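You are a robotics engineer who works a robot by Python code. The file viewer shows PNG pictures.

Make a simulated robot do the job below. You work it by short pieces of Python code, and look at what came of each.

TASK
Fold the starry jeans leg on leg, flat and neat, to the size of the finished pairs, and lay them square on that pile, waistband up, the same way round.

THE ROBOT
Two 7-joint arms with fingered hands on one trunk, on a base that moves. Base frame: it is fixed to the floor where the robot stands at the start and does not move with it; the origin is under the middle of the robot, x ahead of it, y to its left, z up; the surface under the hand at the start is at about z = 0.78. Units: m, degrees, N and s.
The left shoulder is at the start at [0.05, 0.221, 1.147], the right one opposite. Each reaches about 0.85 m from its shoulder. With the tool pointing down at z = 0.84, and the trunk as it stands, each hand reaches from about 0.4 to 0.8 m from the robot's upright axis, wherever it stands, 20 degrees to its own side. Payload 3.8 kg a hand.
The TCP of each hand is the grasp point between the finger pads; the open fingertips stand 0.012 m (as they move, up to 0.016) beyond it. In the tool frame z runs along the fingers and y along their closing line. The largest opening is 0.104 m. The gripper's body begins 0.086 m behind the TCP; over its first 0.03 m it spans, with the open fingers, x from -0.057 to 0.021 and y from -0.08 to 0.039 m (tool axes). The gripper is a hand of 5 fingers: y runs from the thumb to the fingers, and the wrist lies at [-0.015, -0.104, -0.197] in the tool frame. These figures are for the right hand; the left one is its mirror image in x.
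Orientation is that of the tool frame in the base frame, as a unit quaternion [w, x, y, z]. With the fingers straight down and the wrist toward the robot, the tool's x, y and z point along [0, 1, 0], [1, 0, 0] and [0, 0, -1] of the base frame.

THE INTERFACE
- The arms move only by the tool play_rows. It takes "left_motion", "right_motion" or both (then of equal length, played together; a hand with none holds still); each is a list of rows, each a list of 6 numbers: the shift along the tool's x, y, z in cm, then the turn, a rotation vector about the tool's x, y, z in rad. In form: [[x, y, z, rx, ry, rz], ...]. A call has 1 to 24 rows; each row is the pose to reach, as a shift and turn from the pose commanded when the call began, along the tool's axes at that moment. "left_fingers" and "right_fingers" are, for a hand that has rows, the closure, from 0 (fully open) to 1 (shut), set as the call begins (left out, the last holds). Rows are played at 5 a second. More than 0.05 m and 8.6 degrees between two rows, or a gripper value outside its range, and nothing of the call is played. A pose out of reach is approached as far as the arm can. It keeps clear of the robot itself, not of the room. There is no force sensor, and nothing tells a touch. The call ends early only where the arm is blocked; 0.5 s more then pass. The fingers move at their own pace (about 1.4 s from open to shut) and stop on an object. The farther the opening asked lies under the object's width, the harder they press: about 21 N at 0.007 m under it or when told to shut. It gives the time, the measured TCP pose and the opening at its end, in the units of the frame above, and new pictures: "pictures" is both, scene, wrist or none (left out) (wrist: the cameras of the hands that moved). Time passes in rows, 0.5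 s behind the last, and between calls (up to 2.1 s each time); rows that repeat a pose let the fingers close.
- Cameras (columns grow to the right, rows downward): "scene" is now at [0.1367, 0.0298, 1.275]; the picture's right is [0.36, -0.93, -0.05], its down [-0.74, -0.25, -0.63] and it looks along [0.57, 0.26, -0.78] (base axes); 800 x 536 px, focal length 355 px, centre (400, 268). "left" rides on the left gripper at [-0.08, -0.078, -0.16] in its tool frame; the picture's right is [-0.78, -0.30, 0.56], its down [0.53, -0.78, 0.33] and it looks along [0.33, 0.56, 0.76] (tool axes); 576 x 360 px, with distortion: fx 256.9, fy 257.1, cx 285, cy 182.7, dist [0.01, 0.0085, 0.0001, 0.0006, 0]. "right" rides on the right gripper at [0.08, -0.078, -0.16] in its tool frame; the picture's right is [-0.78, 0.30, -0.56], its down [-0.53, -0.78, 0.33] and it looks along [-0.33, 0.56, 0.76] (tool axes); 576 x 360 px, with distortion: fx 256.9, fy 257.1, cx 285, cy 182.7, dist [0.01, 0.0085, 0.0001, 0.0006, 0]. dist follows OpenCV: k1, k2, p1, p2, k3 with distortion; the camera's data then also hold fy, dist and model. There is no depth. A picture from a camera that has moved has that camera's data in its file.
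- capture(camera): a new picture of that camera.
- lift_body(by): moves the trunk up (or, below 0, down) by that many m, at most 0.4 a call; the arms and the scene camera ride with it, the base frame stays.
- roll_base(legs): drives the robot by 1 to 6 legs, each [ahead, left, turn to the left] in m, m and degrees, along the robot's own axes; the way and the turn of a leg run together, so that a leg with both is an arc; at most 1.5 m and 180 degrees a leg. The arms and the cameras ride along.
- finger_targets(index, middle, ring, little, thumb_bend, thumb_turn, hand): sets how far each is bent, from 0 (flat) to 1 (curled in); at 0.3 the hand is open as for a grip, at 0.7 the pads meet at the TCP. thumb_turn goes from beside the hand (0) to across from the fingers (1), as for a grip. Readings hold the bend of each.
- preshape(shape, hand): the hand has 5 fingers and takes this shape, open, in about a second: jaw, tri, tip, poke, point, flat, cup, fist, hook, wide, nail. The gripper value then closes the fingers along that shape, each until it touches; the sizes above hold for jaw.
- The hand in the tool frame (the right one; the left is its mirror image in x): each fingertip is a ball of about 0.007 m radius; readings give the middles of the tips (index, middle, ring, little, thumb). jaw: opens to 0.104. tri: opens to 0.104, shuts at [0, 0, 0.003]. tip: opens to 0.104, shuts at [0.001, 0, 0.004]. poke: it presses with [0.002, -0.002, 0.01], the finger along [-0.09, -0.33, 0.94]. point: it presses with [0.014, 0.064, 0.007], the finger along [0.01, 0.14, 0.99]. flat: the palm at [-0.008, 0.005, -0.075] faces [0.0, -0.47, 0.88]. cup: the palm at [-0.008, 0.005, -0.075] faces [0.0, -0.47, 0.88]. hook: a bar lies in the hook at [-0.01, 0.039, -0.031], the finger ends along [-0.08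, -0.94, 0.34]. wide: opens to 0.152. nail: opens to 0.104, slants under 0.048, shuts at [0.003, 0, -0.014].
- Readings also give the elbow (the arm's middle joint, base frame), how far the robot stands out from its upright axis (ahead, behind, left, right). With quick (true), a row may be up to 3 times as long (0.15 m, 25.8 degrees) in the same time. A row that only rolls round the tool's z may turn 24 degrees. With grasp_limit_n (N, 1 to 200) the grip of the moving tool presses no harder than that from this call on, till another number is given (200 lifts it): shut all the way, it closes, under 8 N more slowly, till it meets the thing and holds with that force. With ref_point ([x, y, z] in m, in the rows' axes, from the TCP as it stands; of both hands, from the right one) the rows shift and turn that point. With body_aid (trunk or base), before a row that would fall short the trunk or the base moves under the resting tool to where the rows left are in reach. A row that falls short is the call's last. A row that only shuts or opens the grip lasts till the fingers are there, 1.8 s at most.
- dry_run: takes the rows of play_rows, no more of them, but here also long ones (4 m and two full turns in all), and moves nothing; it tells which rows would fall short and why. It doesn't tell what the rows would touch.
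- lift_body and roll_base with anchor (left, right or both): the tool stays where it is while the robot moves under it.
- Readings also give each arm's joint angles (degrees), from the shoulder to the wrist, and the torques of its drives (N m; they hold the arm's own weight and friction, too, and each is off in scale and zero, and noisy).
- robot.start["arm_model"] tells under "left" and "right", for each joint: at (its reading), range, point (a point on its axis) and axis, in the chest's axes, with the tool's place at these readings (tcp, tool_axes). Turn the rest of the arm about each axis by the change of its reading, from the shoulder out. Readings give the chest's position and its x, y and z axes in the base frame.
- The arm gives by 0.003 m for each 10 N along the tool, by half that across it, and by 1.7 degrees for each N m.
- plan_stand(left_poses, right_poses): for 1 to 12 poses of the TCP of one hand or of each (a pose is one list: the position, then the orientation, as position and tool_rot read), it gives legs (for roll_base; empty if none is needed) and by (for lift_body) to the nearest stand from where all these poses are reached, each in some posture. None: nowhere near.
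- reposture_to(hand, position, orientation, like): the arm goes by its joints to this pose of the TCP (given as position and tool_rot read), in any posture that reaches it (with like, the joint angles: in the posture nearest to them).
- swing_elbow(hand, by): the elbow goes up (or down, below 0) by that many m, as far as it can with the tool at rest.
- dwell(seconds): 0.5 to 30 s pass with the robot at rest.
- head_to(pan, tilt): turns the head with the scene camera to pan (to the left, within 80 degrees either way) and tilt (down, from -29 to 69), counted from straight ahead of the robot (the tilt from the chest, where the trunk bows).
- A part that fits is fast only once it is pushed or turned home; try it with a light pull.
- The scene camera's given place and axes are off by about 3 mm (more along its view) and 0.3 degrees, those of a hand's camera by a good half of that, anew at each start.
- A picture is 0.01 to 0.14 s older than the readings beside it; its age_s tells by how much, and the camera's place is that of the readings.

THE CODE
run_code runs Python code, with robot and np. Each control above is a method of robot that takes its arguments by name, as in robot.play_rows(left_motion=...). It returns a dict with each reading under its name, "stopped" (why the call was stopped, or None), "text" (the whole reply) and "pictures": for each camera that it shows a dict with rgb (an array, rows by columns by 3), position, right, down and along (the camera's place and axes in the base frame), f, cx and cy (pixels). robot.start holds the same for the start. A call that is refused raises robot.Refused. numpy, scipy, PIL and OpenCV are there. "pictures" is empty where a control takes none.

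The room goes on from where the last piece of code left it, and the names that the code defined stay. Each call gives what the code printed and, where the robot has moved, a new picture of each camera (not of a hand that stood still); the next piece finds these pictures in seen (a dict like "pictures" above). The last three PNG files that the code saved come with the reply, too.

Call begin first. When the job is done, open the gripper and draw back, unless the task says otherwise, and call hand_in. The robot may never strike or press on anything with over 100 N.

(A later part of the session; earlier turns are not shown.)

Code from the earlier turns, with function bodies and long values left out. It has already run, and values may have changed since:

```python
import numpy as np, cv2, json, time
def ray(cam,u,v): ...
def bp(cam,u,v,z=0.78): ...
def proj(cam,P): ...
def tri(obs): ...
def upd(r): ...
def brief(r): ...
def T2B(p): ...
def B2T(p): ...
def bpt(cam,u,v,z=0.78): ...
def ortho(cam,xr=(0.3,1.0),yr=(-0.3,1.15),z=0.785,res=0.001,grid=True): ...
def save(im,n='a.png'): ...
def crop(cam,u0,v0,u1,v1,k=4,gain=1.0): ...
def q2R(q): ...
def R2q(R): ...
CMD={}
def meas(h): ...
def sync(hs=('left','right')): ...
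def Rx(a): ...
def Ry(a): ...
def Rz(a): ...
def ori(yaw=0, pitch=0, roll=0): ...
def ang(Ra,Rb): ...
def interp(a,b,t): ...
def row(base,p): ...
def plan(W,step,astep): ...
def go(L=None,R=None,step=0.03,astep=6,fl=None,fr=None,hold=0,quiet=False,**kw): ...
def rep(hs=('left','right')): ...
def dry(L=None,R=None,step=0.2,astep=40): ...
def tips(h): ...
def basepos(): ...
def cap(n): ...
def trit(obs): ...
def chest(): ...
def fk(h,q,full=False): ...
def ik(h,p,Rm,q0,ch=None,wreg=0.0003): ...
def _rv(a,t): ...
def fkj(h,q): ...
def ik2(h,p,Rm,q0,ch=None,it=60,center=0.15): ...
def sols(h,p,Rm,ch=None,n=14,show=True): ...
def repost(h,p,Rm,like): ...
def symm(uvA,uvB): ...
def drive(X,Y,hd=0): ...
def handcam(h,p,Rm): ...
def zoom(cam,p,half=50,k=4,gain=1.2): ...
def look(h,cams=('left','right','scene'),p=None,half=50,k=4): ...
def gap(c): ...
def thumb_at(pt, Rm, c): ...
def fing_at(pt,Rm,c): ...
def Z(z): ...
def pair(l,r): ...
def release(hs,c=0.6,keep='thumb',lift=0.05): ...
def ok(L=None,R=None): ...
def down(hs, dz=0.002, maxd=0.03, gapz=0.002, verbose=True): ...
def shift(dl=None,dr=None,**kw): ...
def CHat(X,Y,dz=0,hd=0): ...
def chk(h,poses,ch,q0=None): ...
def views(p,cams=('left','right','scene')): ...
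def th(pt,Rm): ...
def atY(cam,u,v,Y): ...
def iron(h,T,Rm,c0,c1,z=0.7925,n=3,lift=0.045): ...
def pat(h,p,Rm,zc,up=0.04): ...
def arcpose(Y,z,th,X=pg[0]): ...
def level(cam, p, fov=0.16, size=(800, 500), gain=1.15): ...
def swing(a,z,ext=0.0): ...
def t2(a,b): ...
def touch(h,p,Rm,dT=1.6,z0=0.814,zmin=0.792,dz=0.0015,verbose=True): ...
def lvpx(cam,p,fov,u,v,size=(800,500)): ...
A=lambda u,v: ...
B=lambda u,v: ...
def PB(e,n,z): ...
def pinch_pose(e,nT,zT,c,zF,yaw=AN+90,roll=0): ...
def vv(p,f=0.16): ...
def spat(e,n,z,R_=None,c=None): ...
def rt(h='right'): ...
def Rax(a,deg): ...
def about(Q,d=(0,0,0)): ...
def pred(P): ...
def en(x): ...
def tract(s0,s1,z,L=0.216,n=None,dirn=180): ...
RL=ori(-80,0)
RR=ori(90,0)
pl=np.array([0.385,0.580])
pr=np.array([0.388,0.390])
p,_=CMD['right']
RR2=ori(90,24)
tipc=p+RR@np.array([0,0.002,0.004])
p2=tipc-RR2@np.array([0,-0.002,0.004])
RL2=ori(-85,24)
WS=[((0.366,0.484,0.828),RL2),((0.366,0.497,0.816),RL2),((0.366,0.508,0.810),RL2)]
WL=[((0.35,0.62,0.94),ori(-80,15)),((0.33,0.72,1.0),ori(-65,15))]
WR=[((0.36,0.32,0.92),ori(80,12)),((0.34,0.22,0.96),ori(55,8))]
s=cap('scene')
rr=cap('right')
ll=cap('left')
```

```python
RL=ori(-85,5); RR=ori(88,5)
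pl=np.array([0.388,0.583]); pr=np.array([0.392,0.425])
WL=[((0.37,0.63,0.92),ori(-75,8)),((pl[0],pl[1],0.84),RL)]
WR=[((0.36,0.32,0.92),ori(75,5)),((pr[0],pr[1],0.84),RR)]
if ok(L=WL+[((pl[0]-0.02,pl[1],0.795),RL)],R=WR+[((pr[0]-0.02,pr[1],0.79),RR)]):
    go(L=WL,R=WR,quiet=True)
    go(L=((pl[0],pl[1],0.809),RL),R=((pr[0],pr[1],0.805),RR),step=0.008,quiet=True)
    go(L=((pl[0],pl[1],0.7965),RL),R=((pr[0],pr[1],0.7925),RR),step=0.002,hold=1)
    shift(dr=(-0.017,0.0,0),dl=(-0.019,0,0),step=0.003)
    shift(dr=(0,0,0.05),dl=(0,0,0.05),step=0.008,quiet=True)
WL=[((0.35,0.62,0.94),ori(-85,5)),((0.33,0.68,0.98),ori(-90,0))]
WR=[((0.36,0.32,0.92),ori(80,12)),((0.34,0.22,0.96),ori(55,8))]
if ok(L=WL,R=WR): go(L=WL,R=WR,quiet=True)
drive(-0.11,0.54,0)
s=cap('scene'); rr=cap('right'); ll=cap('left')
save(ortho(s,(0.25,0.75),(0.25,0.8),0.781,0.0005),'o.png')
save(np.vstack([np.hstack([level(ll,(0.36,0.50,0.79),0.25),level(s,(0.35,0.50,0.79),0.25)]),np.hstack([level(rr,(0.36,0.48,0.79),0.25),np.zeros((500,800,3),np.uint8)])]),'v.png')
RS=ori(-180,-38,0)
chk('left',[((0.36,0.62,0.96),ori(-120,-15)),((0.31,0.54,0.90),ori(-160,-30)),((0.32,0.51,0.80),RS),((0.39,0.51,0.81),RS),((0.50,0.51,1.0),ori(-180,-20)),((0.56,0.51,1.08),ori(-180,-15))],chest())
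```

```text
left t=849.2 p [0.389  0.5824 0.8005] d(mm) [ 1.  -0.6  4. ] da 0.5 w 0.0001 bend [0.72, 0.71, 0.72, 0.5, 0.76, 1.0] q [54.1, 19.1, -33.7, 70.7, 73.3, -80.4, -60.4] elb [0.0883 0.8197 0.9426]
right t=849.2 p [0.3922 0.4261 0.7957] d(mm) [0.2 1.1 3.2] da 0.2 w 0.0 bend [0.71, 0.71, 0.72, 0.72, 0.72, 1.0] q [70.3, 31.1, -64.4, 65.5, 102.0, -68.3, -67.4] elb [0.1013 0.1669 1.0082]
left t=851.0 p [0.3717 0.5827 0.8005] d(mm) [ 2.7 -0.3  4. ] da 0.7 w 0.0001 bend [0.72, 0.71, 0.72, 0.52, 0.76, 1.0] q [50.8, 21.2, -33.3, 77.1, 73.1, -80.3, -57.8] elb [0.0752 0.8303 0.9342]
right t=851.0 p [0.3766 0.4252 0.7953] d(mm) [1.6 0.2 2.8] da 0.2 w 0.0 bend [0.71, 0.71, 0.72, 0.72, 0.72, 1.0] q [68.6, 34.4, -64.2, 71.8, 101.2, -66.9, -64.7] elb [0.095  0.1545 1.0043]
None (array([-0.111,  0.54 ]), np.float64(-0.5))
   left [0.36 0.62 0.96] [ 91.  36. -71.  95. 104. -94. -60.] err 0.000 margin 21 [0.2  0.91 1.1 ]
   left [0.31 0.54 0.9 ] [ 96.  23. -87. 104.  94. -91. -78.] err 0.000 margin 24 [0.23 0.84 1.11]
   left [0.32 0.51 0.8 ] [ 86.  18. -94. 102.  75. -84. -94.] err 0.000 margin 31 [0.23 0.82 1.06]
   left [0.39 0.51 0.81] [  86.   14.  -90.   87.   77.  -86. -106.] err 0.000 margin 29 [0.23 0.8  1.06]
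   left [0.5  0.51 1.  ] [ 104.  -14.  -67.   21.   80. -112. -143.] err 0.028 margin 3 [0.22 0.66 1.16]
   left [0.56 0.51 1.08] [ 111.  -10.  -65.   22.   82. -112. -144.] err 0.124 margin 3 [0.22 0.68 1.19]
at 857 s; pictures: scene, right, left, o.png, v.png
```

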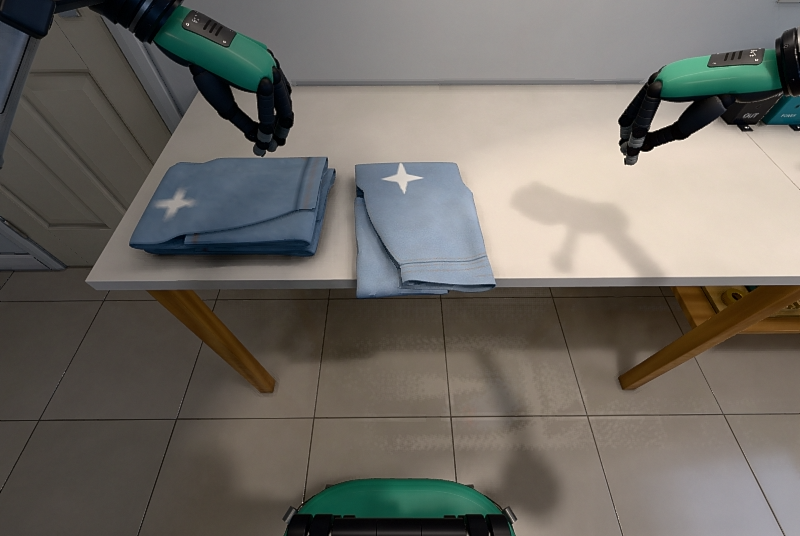

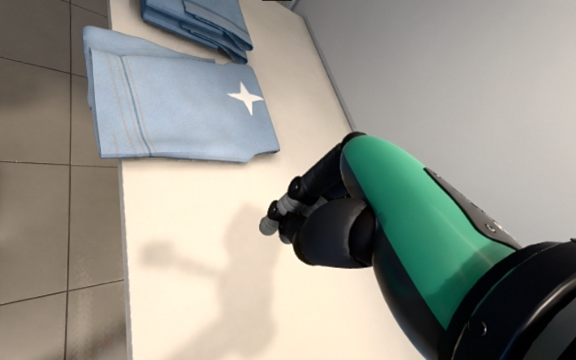

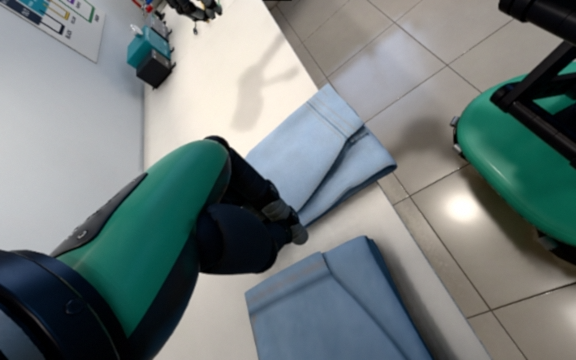

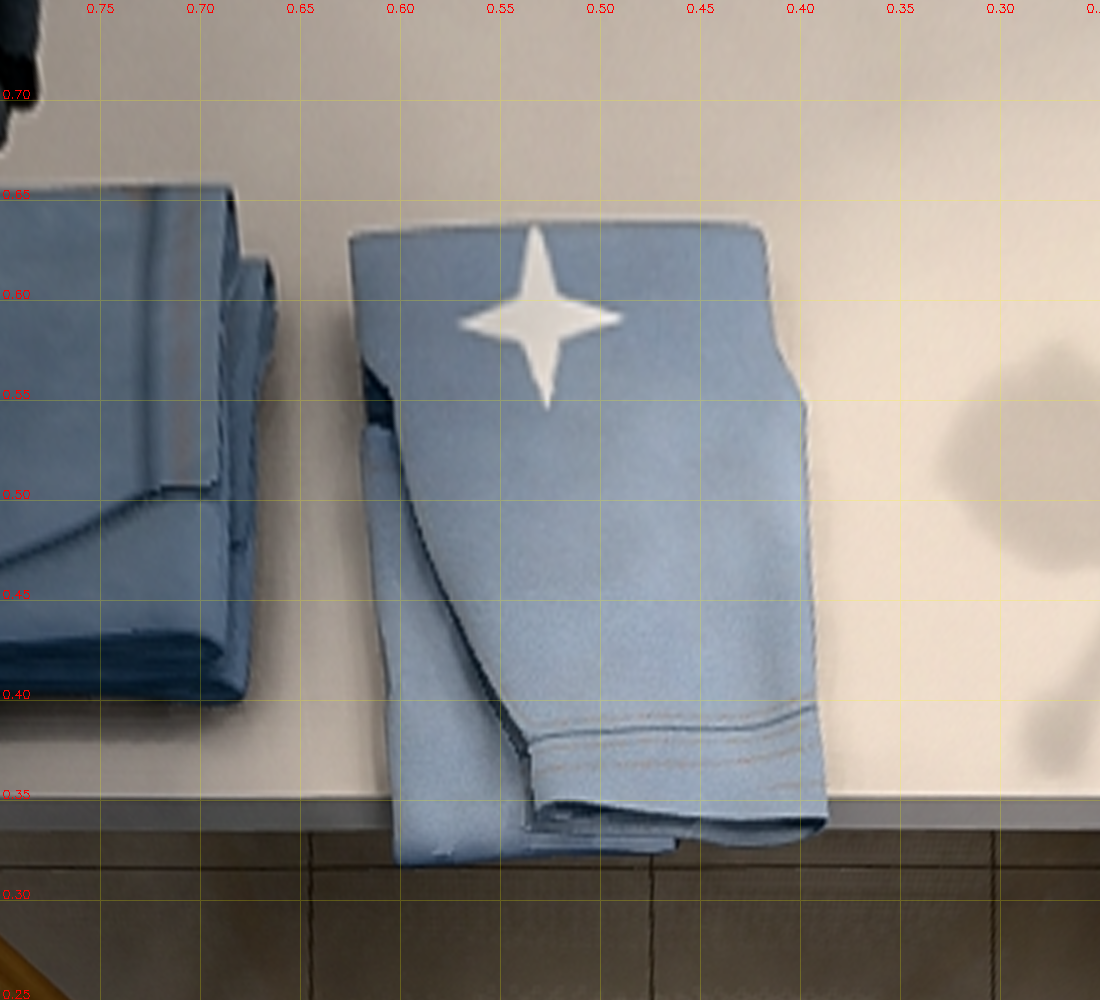

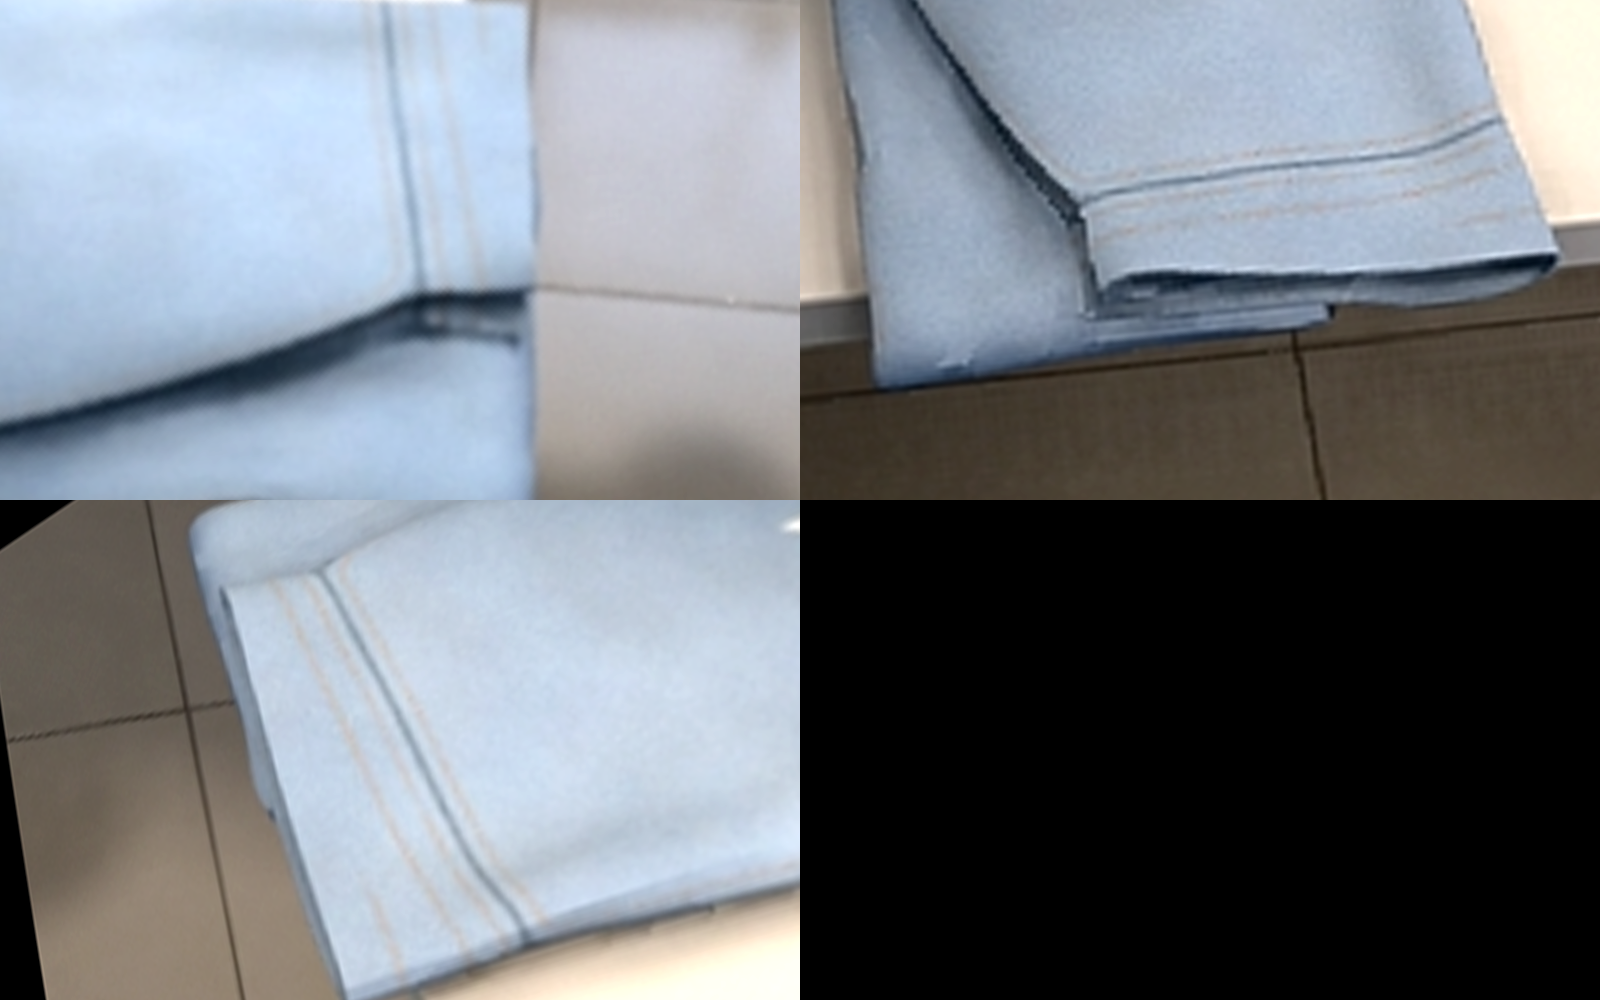

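```python
pick=[((0.31,0.54,0.90),ori(-160,-30)),((0.32,0.51,0.785),RS),((0.37,0.51,0.805),RS),((0.42,0.51,0.95),ori(-180,-25)),((0.46,0.51,1.07),ori(-180,-18)),((0.47,0.51,1.13),ori(-180,-18)),((0.48,0.6,1.13),ori(-135,-18)),((0.495,0.75,1.13),ori(-90,-18)),((0.495,0.95,1.13),ori(-90,-18)),((0.495,0.85,1.0),ori(-90,-25)),((0.495,0.72,0.86),ori(-90,-40)),((0.495,0.64,0.86),ori(-90,-40))]
for bx,by,dz in [(-0.02,0.55,0.12),(0.04,0.58,0.15)]:
    print(bx,by,dz); chk('left',pick,CHat(bx,by,dz))
```

```text
-0.02 0.55 0.12
   left [0.31 0.54 0.9 ] [ 72.  21. -92. 106.  77. -85. -74.] err 0.000 margin 30 [0.26 0.85 1.15]
   left [0.32  0.51  0.785] [ 57.  14. -96.  94.  54. -80. -95.] err 0.000 margin 35 [0.23 0.81 1.08]
   left [0.37  0.51  0.805] [  61.   12.  -93.   87.   59.  -80. -101.] err 0.000 margin 35 [0.24 0.8  1.1 ]
   left [0.42 0.51 0.95] [  80.    9.  -87.   76.   89.  -93. -112.] err 0.000 margin 22 [0.28 0.79 1.19]
   left [0.46 0.51 1.07] [  91.   -0.  -80.   54.  100. -108. -122.] err 0.000 margin 7 [0.28 0.74 1.25]
   left [0.47 0.51 1.13] [  99.   -4.  -81.   46.  105. -112. -126.] err 0.006 margin 3 [0.28 0.72 1.29]
   left [0.48 0.6  1.13] [  94.   17.  -74.   64.  104. -104.  -83.] err 0.000 margin 11 [0.28 0.83 1.27]
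   left [0.495 0.75  1.13 ] [ 90.  40. -70.  75.  99. -97. -53.] err 0.000 margin 18 [0.23 0.94 1.25]
   left [0.495 0.95  1.13 ] [  91.   52.  -67.   58.   97. -106.  -80.] err 0.000 margin 9 [0.19 0.98 1.26]
   left [0.495 0.85  1.   ] [ 76.  48. -69.  76.  89. -90. -65.] err 0.000 margin 25 [0.2  0.97 1.2 ]
   left [0.495 0.72  0.86 ] [ 66.  24. -77.  65.  66. -84. -49.] err 0.000 margin 31 [0.25 0.86 1.13]
   left [0.495 0.64  0.86 ] [ 67.  11. -77.  57.  63. -85. -45.] err 0.000 margin 30 [0.26 0.8  1.13]
0.04 0.58 0.15
   left [0.31 0.54 0.9 ] [ 65.  16. -95. 107.  70. -84. -67.] err 0.000 margin 31 [0.3  0.85 1.16]
   left [0.32  0.51  0.785] [ 48.   8. -96.  91.  46. -80. -91.] err 0.000 margin 31 [0.25 0.81 1.08]
   left [0.37  0.51  0.805] [ 53.   8. -94.  86.  52. -80. -96.] err 0.000 margin 31 [0.27 0.81 1.1 ]
   left [0.42 0.51 0.95] [  74.    6.  -89.   82.   86.  -90. -105.] err 0.000 margin 25 [0.32 0.8  1.2 ]
   left [0.46 0.51 1.07] [  87.    1.  -83.   66.  101. -103. -113.] err 0.000 margin 12 [0.33 0.78 1.26]
   left [0.47 0.51 1.13] [  93.   -1.  -81.   61.  105. -108. -114.] err 0.000 margin 7 [0.33 0.77 1.3 ]
   left [0.48 0.6  1.13] [ 89.  20. -76.  79. 105. -98. -73.] err 0.000 margin 17 [0.32 0.87 1.28]
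   left [0.495 0.75  1.13 ] [ 84.  46. -71.  91. 100. -91. -43.] err 0.000 margin 24 [0.26 0.99 1.27]
   left [0.495 0.95  1.13 ] [ 81.  63. -66.  81. 102. -99. -70.] err 0.000 margin 16 [0.2  1.05 1.27]
   left [0.495 0.85  1.   ] [ 68.  54. -70.  91.  87. -86. -56.] err 0.000 margin 29 [0.22 1.02 1.22]
   left [0.495 0.72  0.86 ] [ 60.  25. -79.  75.  63. -83. -40.] err 0.000 margin 32 [0.28 0.9  1.15]
   left [0.495 0.64  0.86 ] [ 61.  13. -80.  66.  61. -84. -36.] err 0.000 margin 31 [0.3  0.84 1.14]
at 857 s; pictures: none, as the robot has not moved
```

```python
r=upd(robot.lift_body(by=0.13)); sync(); print(r['stopped'],r['text'][-200:] if r['stopped'] else '',chest()[0])
drive(0.03,0.58,0); rep(['left','right'])
WL=[((0.50,0.86,1.12),ori(-60,5))]
if ok(L=WL): go(L=WL,quiet=True)
r=upd(robot.head_to(pan=15,tilt=58))
s=cap('scene'); ll=cap('left'); rr=cap('right')
print(B2T(np.array(s['position'])),B2T(np.array(ll['position'])),B2T(np.array(rr['position'])))
save(ortho(s,(0.28,0.70),(0.33,1.05),0.825,0.0005),'o.png')
```

```text
None  [-0.1275  0.5385  1.2641]
None (array([0.0303, 0.5802]), np.float64(-0.5))
left t=862.1 p [0.5492 0.7384 1.1088] d(mm) [0. 0. 0.] da 0.0 w 0.0001 bend [0.73, 0.7, 0.71, 0.64, 0.74, 1.0] q [60.0, 29.0, -26.9, 80.1, 82.5, -104.3, -53.3] elb [0.2909 0.9266 1.1467]
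right t=862.1 p [0.5592 0.28   1.0887] d(mm) [0. 0. 0.] da 0.0 w 0.0 bend [0.72, 0.71, 0.71, 0.71, 0.73, 1.0] q [47.3, 57.3, -26.1, 88.6, 94.6, -76.6, -39.7] elb [0.1898 0.1213 1.163 ]
[0.1143 0.5969 1.3805] [0.3851 0.8987 1.2732] [0.4354 0.2436 1.2384]
at 866 s; pictures: scene, right, left, o.png
```

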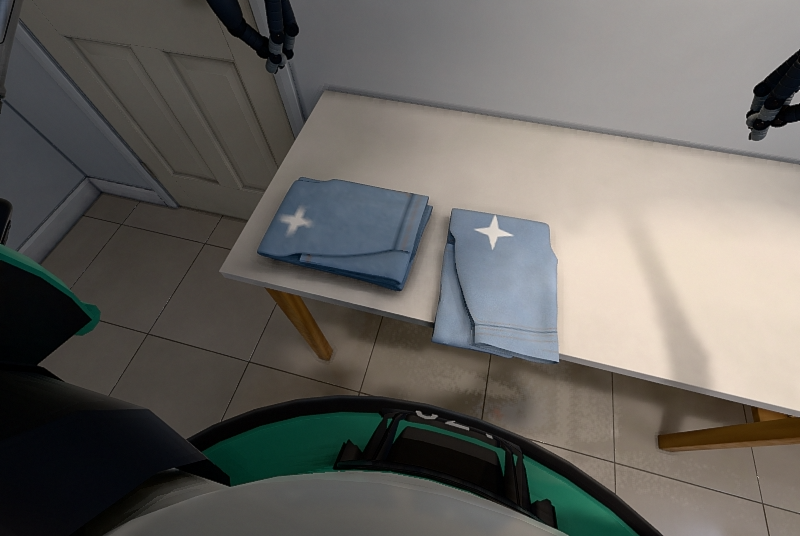

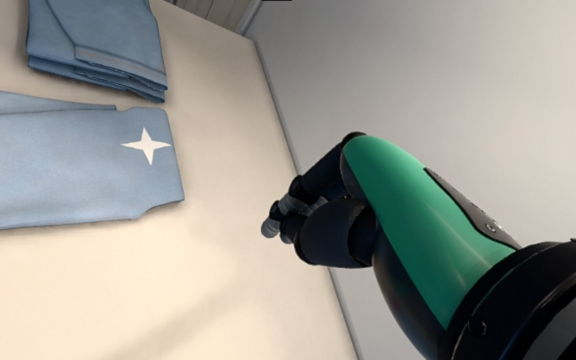

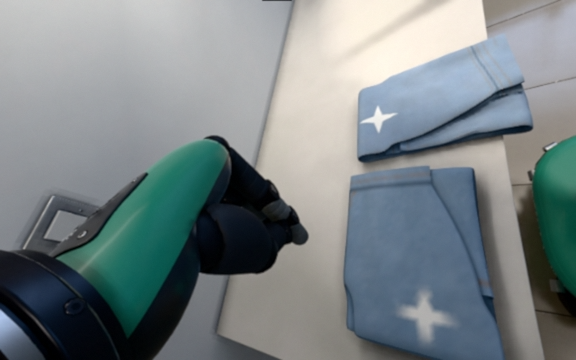

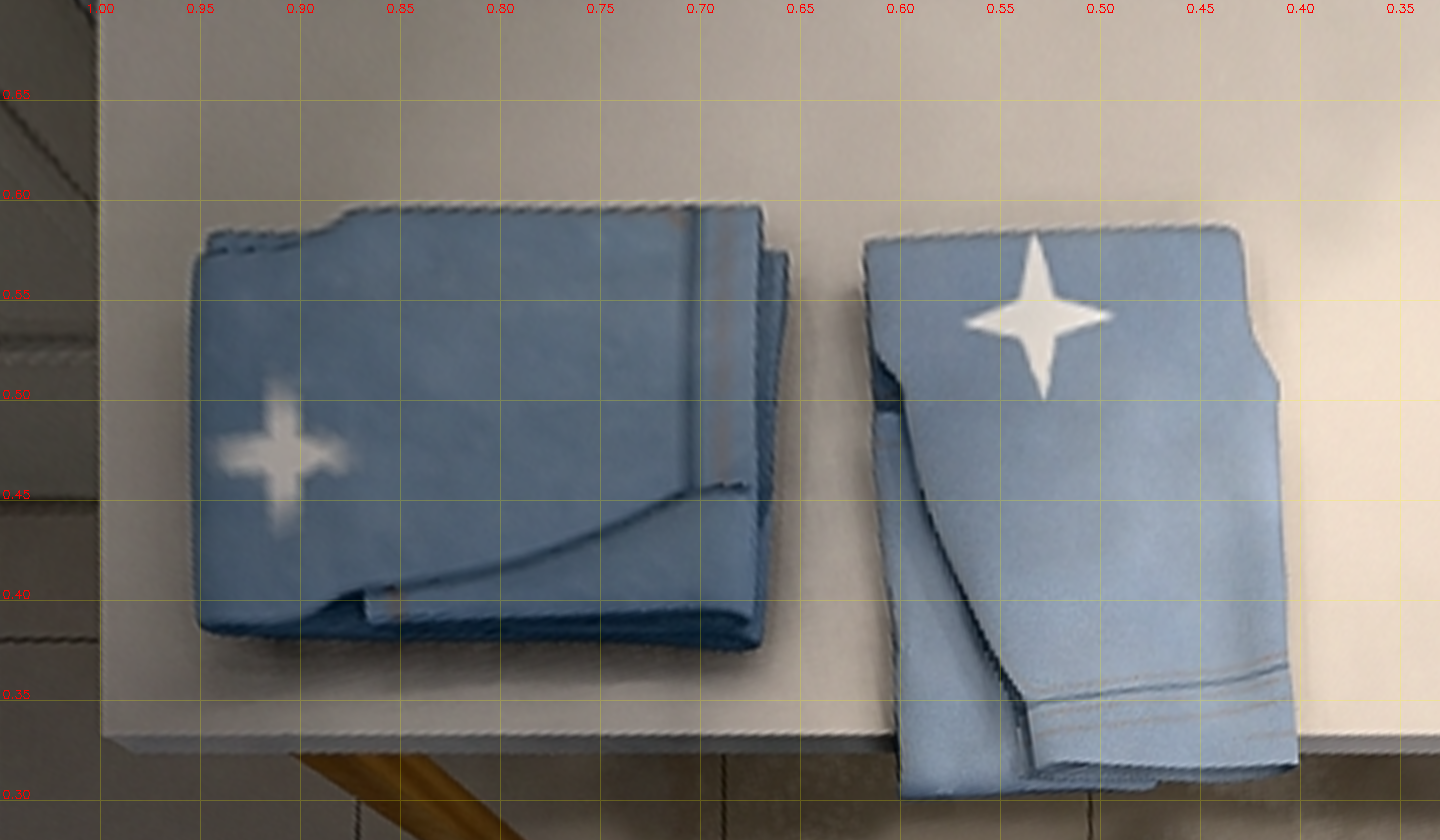

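```python
def opx(cam,X,Y,z): 
    uv=proj(cam,T2B((X,Y,z)))[0]; return (cam,uv[0],uv[1])
save(ortho(ll,(0.28,0.70),(0.33,1.05),0.825,0.0005),'ol.png')
for nm,a,b in [('wb outer',(0.457,0.676),(433,168)),('wb centre',(0.597,0.670),(351,176)),('star',(0.473,0.909),(425,315)),('legs corner',(0.392,0.673),(472,168))]:
    print(nm,trit([opx(s,a[0],a[1],0.825),(ll,)+b]))
save(ortho(s,(0.28,0.70),(0.33,0.75),0.781,0.0005),'o.png')
```

```text
wb outer (array([0.4452, 0.675 , 0.8403]), array([1.3, 1.6]))
wb centre (array([0.5894, 0.6693, 0.8326]), array([0.4, 0.4]))
star (array([0.4614, 0.8988, 0.8431]), array([0. , 0.1]))
legs corner (array([0.3935, 0.674 , 0.8207]), array([0.4, 0.6]))
at 866 s; pictures: ol.png, o.png
```

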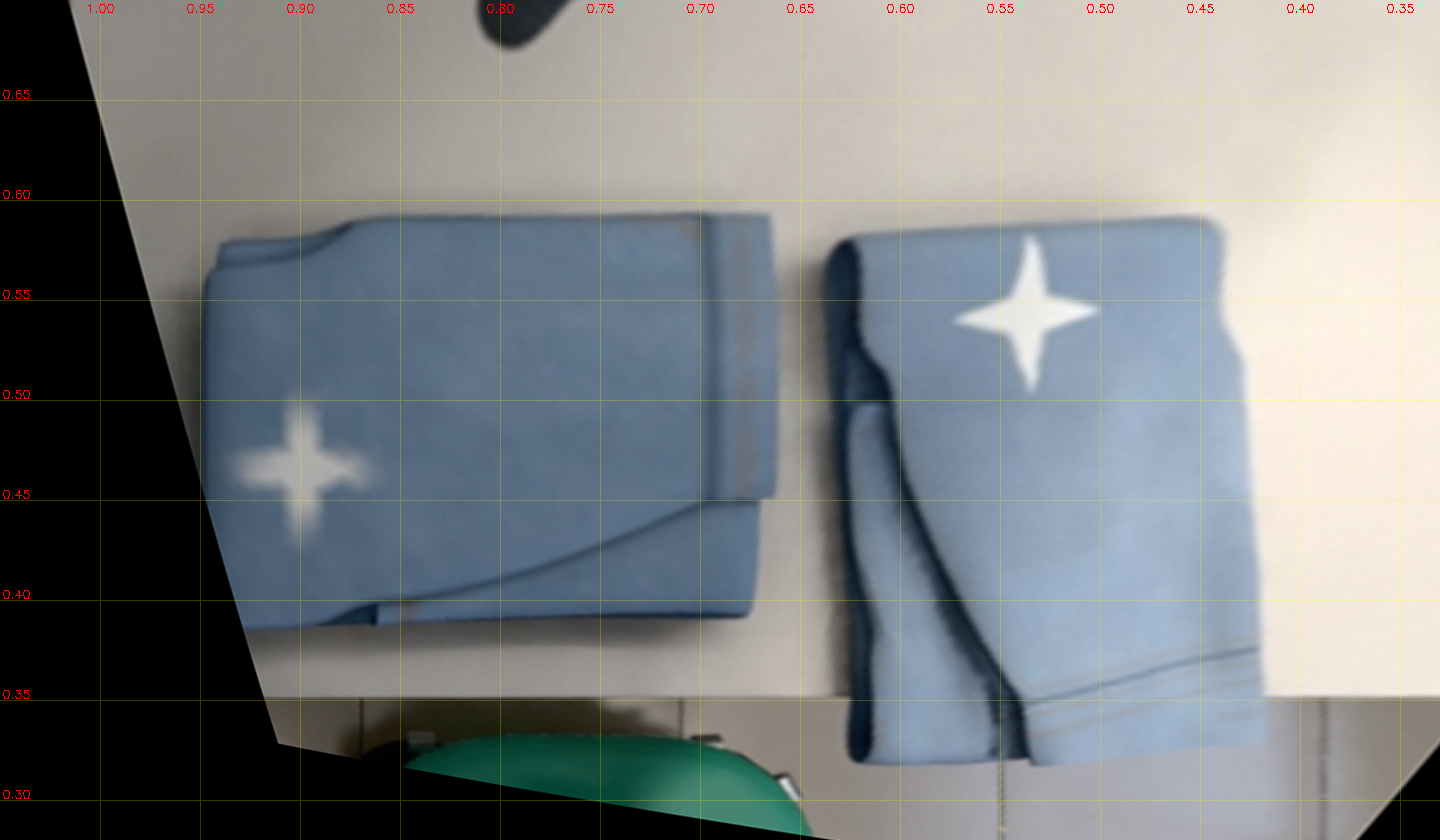

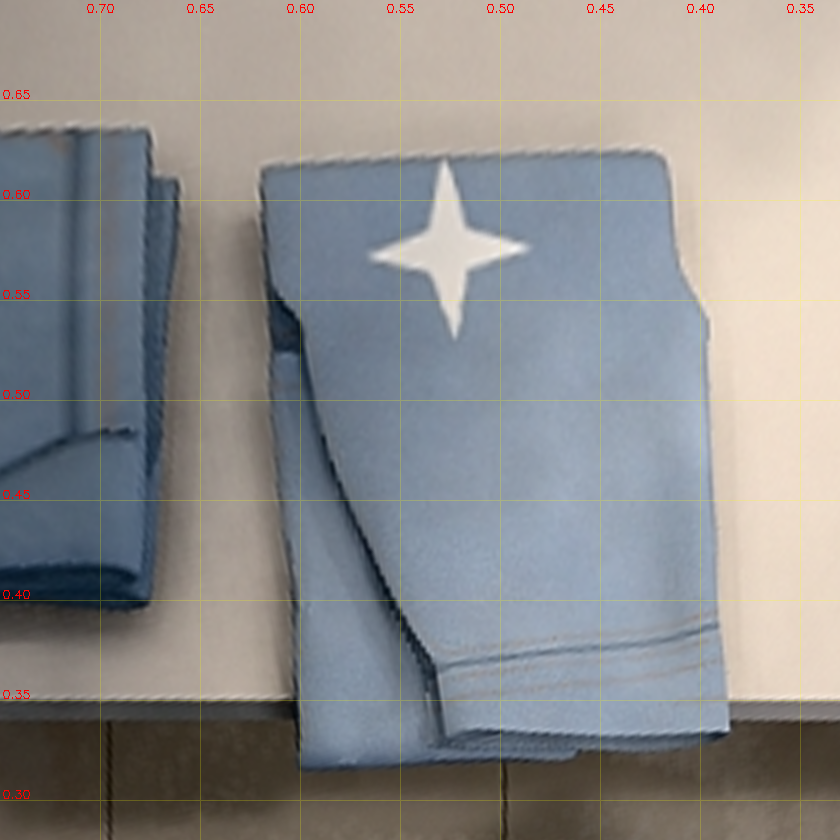

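```python
WR=[((0.45,0.26,0.97),ori(70,15)),((0.37,0.27,0.87),ori(85,25))]
if ok(R=WR): go(R=WR,quiet=True)
YG=-177.5; RS=ori(YG,-48,0); cS=0.6
def sp(X,z,Y=0.508,R_=None,c=None):
    R_=RS if R_ is None else R_; c=cS if c is None else c
    return (fing_at((X,Y,z),R_,c),R_)
WL=[((0.45,0.76,1.06),ori(-95,-12)),((0.36,0.62,0.98),ori(-140,-28)),sp(0.285,0.87,R_=ori(YG,-40)),sp(0.28,0.80),sp(0.285,0.768)]
if ok(L=WL+[sp(0.336,0.768),sp(0.36,0.795)]):
    go(L=WL[:3],fl=cS,grasp_limit_n=200)
    r=upd(robot.finger_targets(hand='left',thumb_bend=0.25))
    go(L=WL[3:],step=0.012)
print(tips('left'))
def vv(p,f=0.2): 
    save(np.vstack([np.hstack([level(cap('left'),p,f),level(cap('scene'),p,f)]),np.hstack([level(cap('right'),p,f),np.zeros((500,800,3),np.uint8)])]),'v.png')
vv((0.33,0.508,0.79))
```

```text
left t=873.2 p [0.3052 0.5083 0.8913] d(mm) [ 1.2 -0.5  0.1] da 0.4 w 0.0421 bend [0.54, 0.54, 0.54, 0.54, 0.54, 1.0] q [59.8, 9.4, -93.0, 111.0, 54.0, -94.9, -75.9] elb [0.3013 0.8182 1.1038]
left t=877.1 p [0.3026 0.5098 0.7909] d(mm) [ 1.7  1.1 -0.7] da 0.4 w 0.0763 bend [0.54, 0.54, 0.54, 0.54, 0.33, 1.0] q [53.7, 7.3, -105.4, 101.2, 37.5, -84.1, -72.9] elb [0.2769 0.8071 1.0713]
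[[0.2864 0.5151 0.7678]
 [0.2874 0.499  0.7671]
 [0.285  0.4818 0.77  ]
 [0.2759 0.4655 0.7762]
 [0.3448 0.5065 0.838 ]]
at 877 s; pictures: scene, right, left, v.png
```

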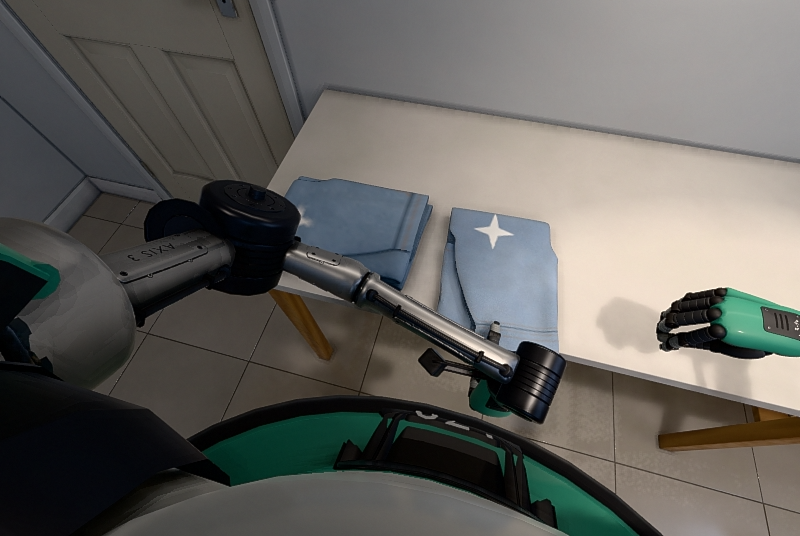

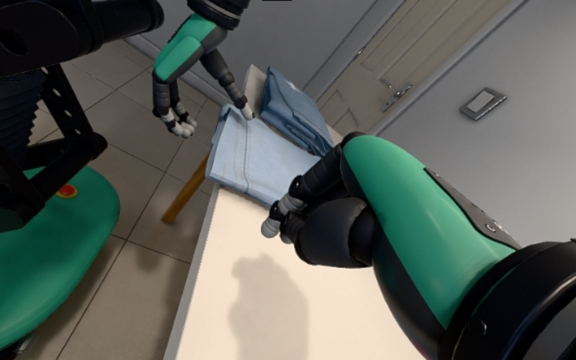

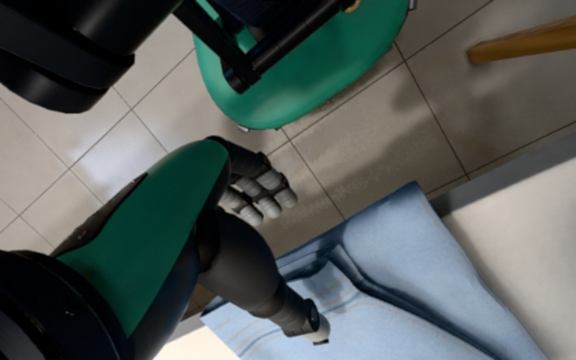

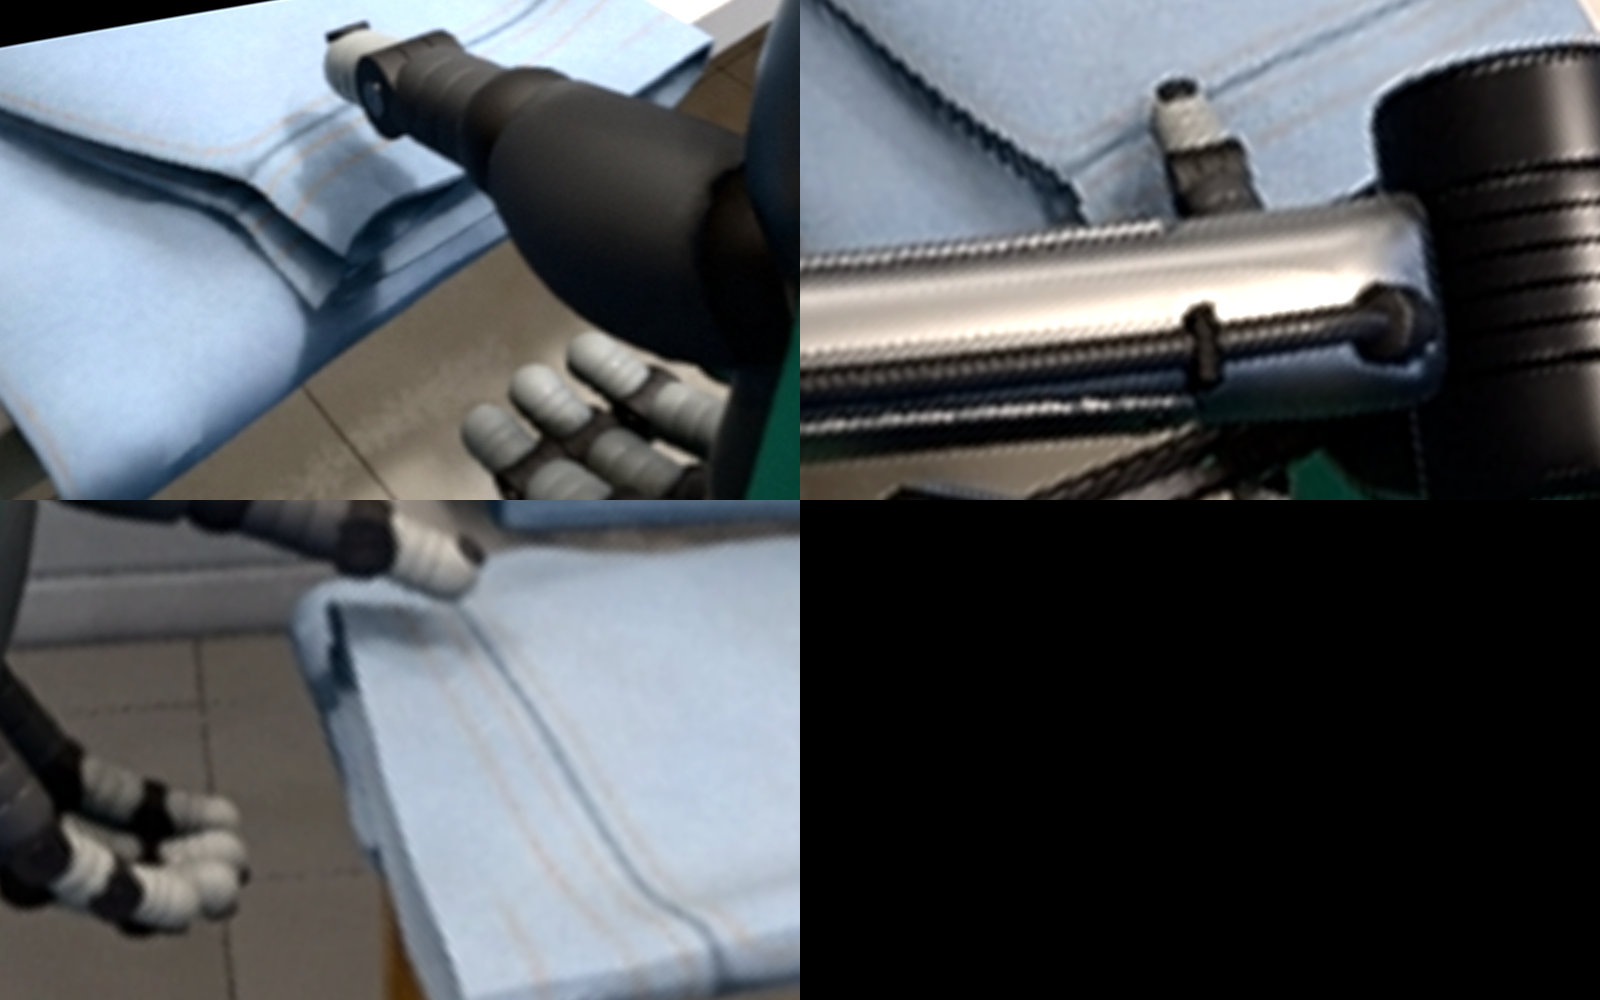

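```python
go(L=[sp(0.30,0.766),sp(0.335,0.767)],step=0.006,quiet=True); print(tips('left')[[0,1,4]])
go(L=[sp(0.336,0.780),sp(0.340,0.788),sp(0.348,0.794),sp(0.354,0.796)],step=0.003); print(tips('left'))
vv((0.34,0.508,0.80))
```

```text
[[0.3356 0.5143 0.7675]
 [0.3366 0.4981 0.7668]
 [0.394  0.5056 0.8377]]
left t=882.5 p [0.3698 0.5095 0.82  ] d(mm) [-0.   0.9  0.4] da 0.3 w 0.0767 bend [0.54, 0.54, 0.54, 0.54, 0.34, 1.0] q [58.8, 8.4, -99.6, 96.9, 44.2, -83.0, -81.5] elb [0.2953 0.814  1.0973]
[[0.3536 0.5148 0.797 ]
 [0.3546 0.4986 0.7963]
 [0.3515 0.4821 0.7988]
 [0.343  0.4653 0.8056]
 [0.4122 0.5063 0.8669]]
at 883 s; pictures: scene, left, v.png
```

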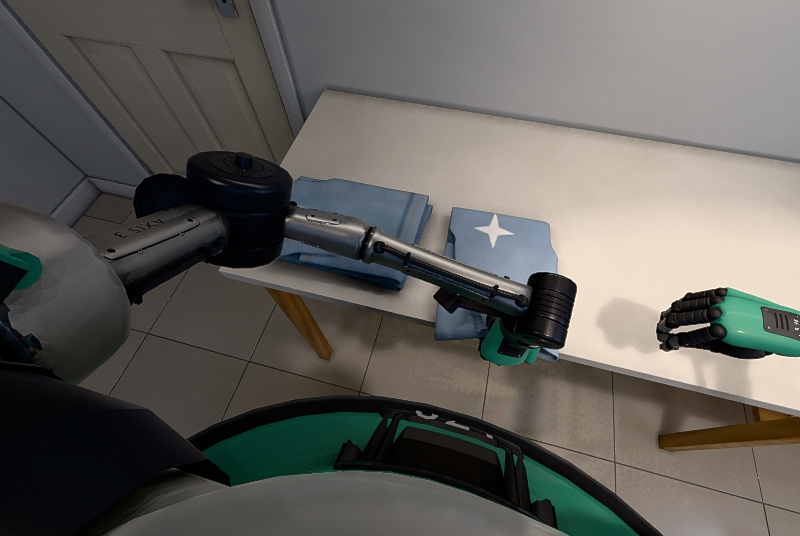

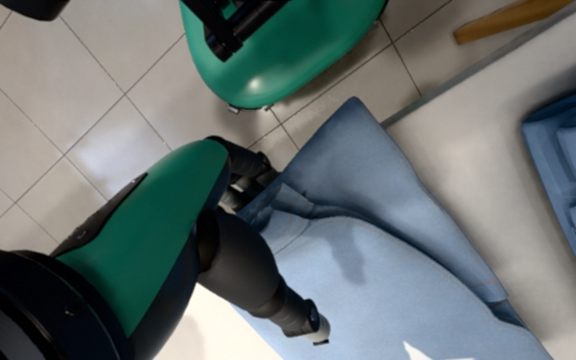

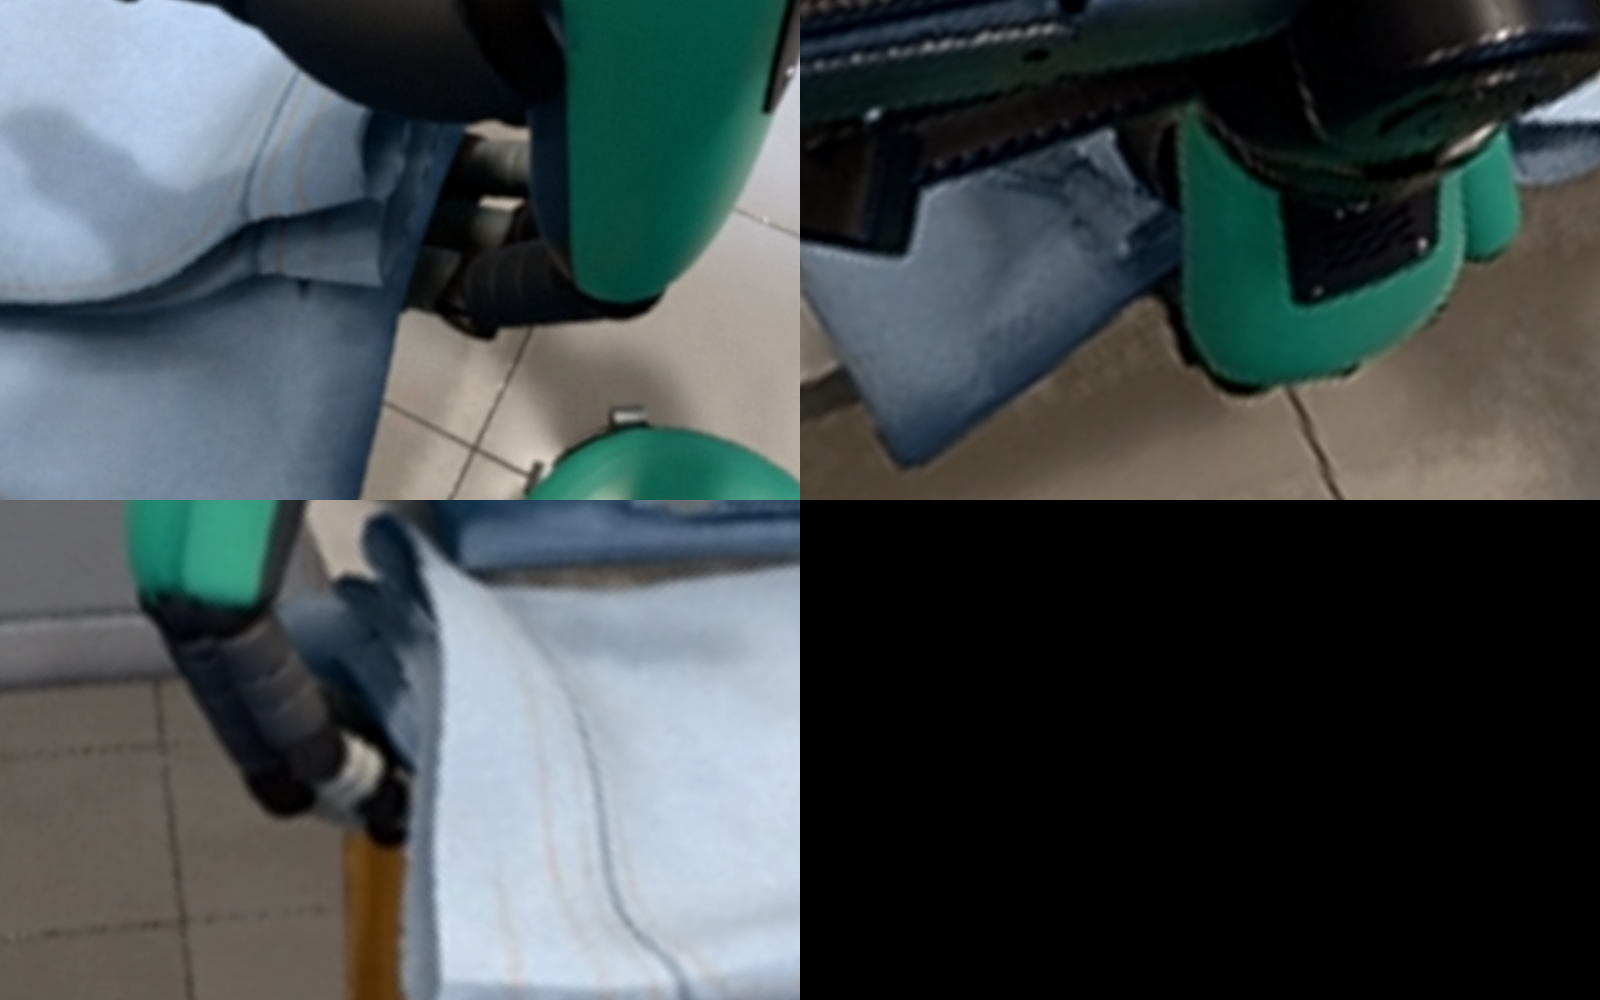

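```python
W=[]
for i in range(10): W.append(sp(0.354+0.0005*i,0.7935,Y=0.508+0.006*(-1)**i))
W.append(sp(0.359,0.7935))
go(L=W,step=0.006); print(tips('left'))
vv((0.34,0.508,0.80))
```

```text
left t=889.3 p [0.3749 0.5087 0.8174] d(mm) [0.  0.  0.3] da 0.3 w 0.0768 bend [0.54, 0.54, 0.54, 0.54, 0.34, 1.0] q [58.7, 8.2, -99.3, 95.7, 44.1, -82.5, -82.4] elb [0.2953 0.8115 1.0958]
[[0.3587 0.5139 0.7943]
 [0.3597 0.4978 0.7937]
 [0.3566 0.4812 0.7961]
 [0.3482 0.4644 0.8029]
 [0.4172 0.5055 0.8644]]
at 889 s; pictures: scene, left, v.png
```

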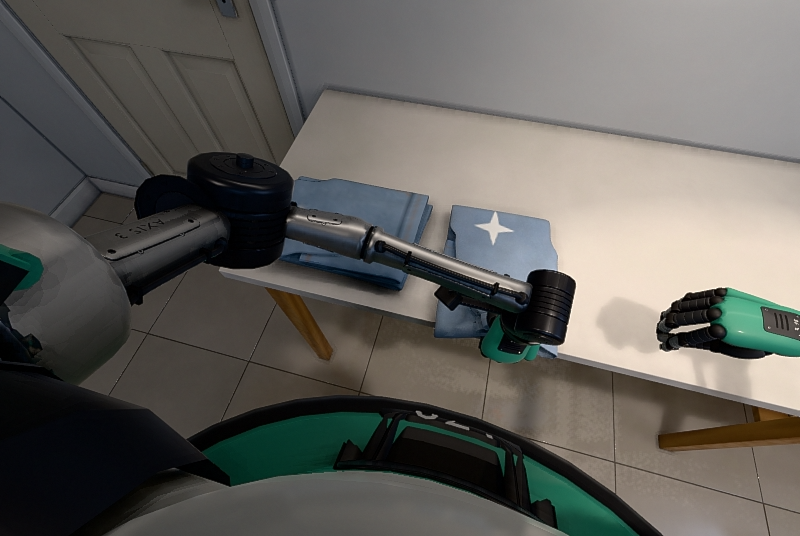

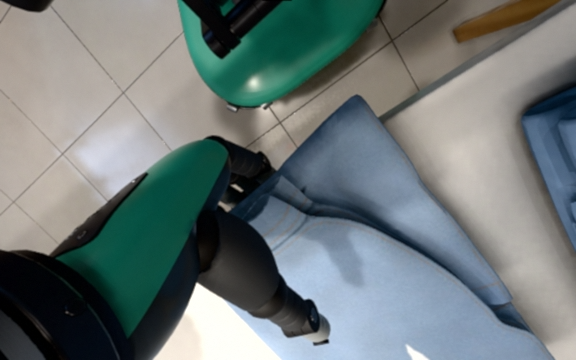

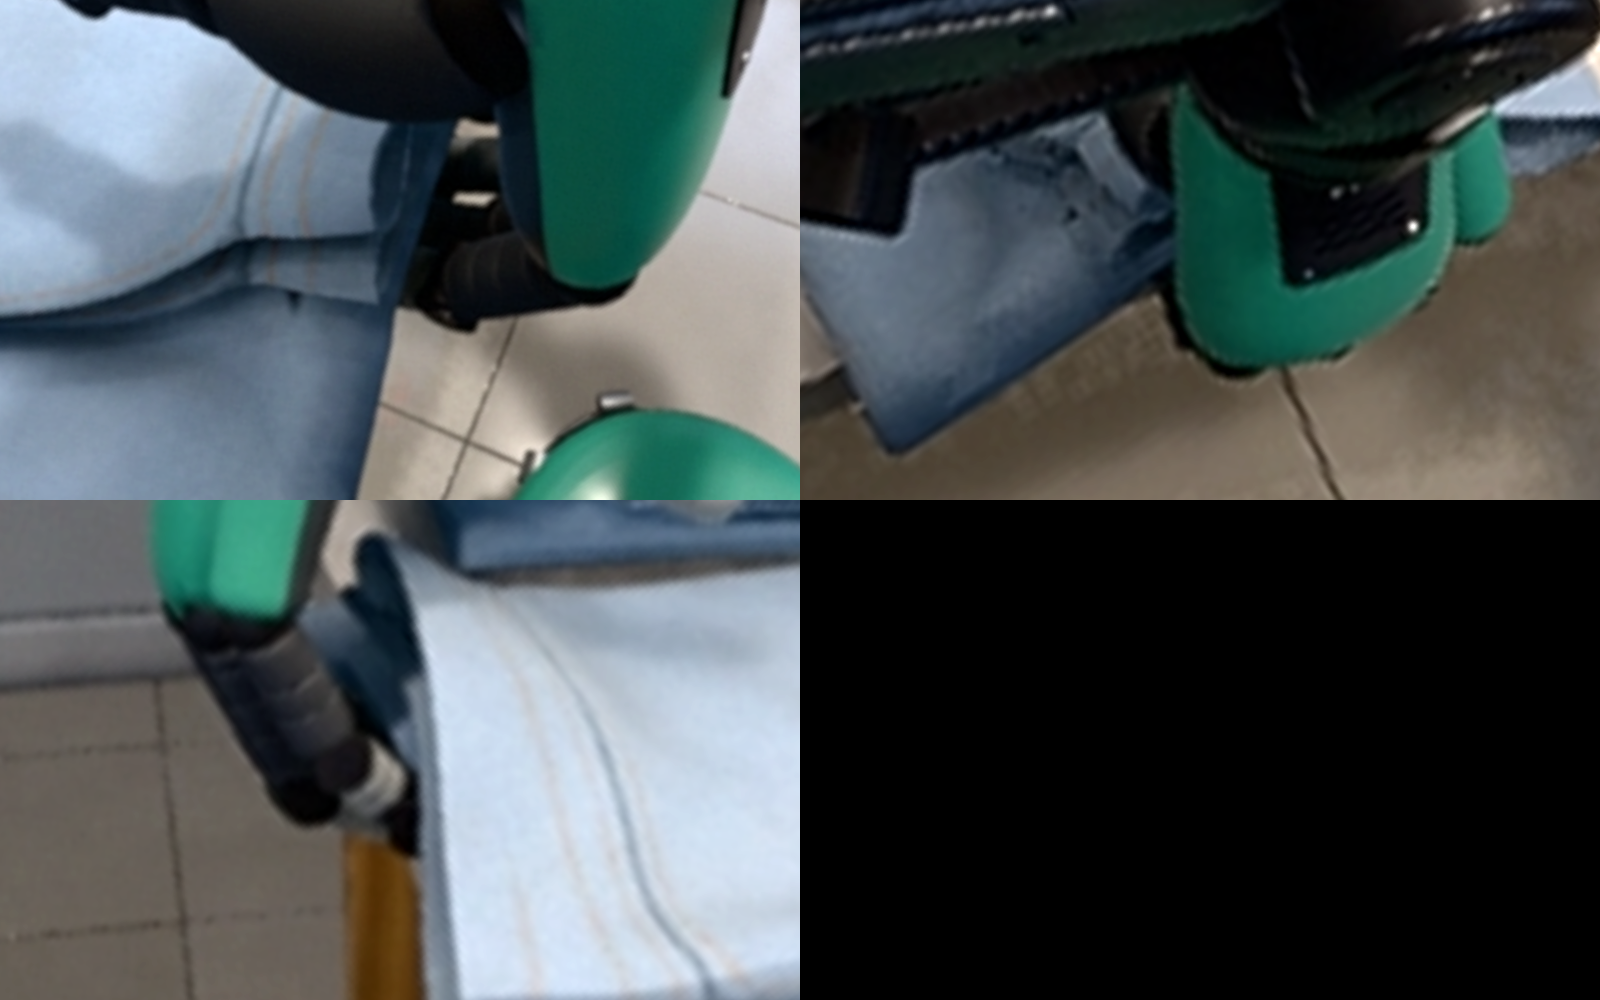

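```python
RS2=ori(YG,-42,0)
for c,z in [(0.68,0.795),(0.78,0.797),(0.86,0.799)]:
    go(L=sp(0.360,z,R_=RS2,c=c),fl=c,step=0.004,astep=3,hold=1,quiet=True)
    print(c,tips('left')[[0,1,4]].round(4).tolist())
go(L=sp(0.361,0.80,R_=RS2,c=0.92),fl=1.0,step=0.004,hold=4,grasp_limit_n=14)
print(tips('left'))
vv((0.345,0.508,0.805),0.2)
```

```text
0.68 [[0.3596, 0.5137, 0.7962], [0.3613, 0.497, 0.7961], [0.3985, 0.5104, 0.8312]]
0.78 [[0.3637, 0.5157, 0.8013], [0.3642, 0.4984, 0.8006], [0.3825, 0.511, 0.8204]]
0.86 [[0.3616, 0.5155, 0.8003], [0.3623, 0.4981, 0.8016], [0.3806, 0.5099, 0.8201]]
left t=893.6 p [0.3688 0.51   0.811 ] d(mm) [ 1.6  1.7 -0. ] da 0.3 w 0.0115 bend [0.66, 0.67, 0.69, 0.7, 0.66, 1.0] q [57.9, 8.6, -97.3, 94.1, 49.5, -81.9, -86.1] elb [0.2935 0.8142 1.092 ]
[[0.3612 0.5148 0.799 ]
 [0.3621 0.4992 0.8006]
 [0.364  0.4815 0.8043]
 [0.3561 0.4673 0.8144]
 [0.379  0.5109 0.817 ]]
at 894 s; pictures: scene, left, v.png
```

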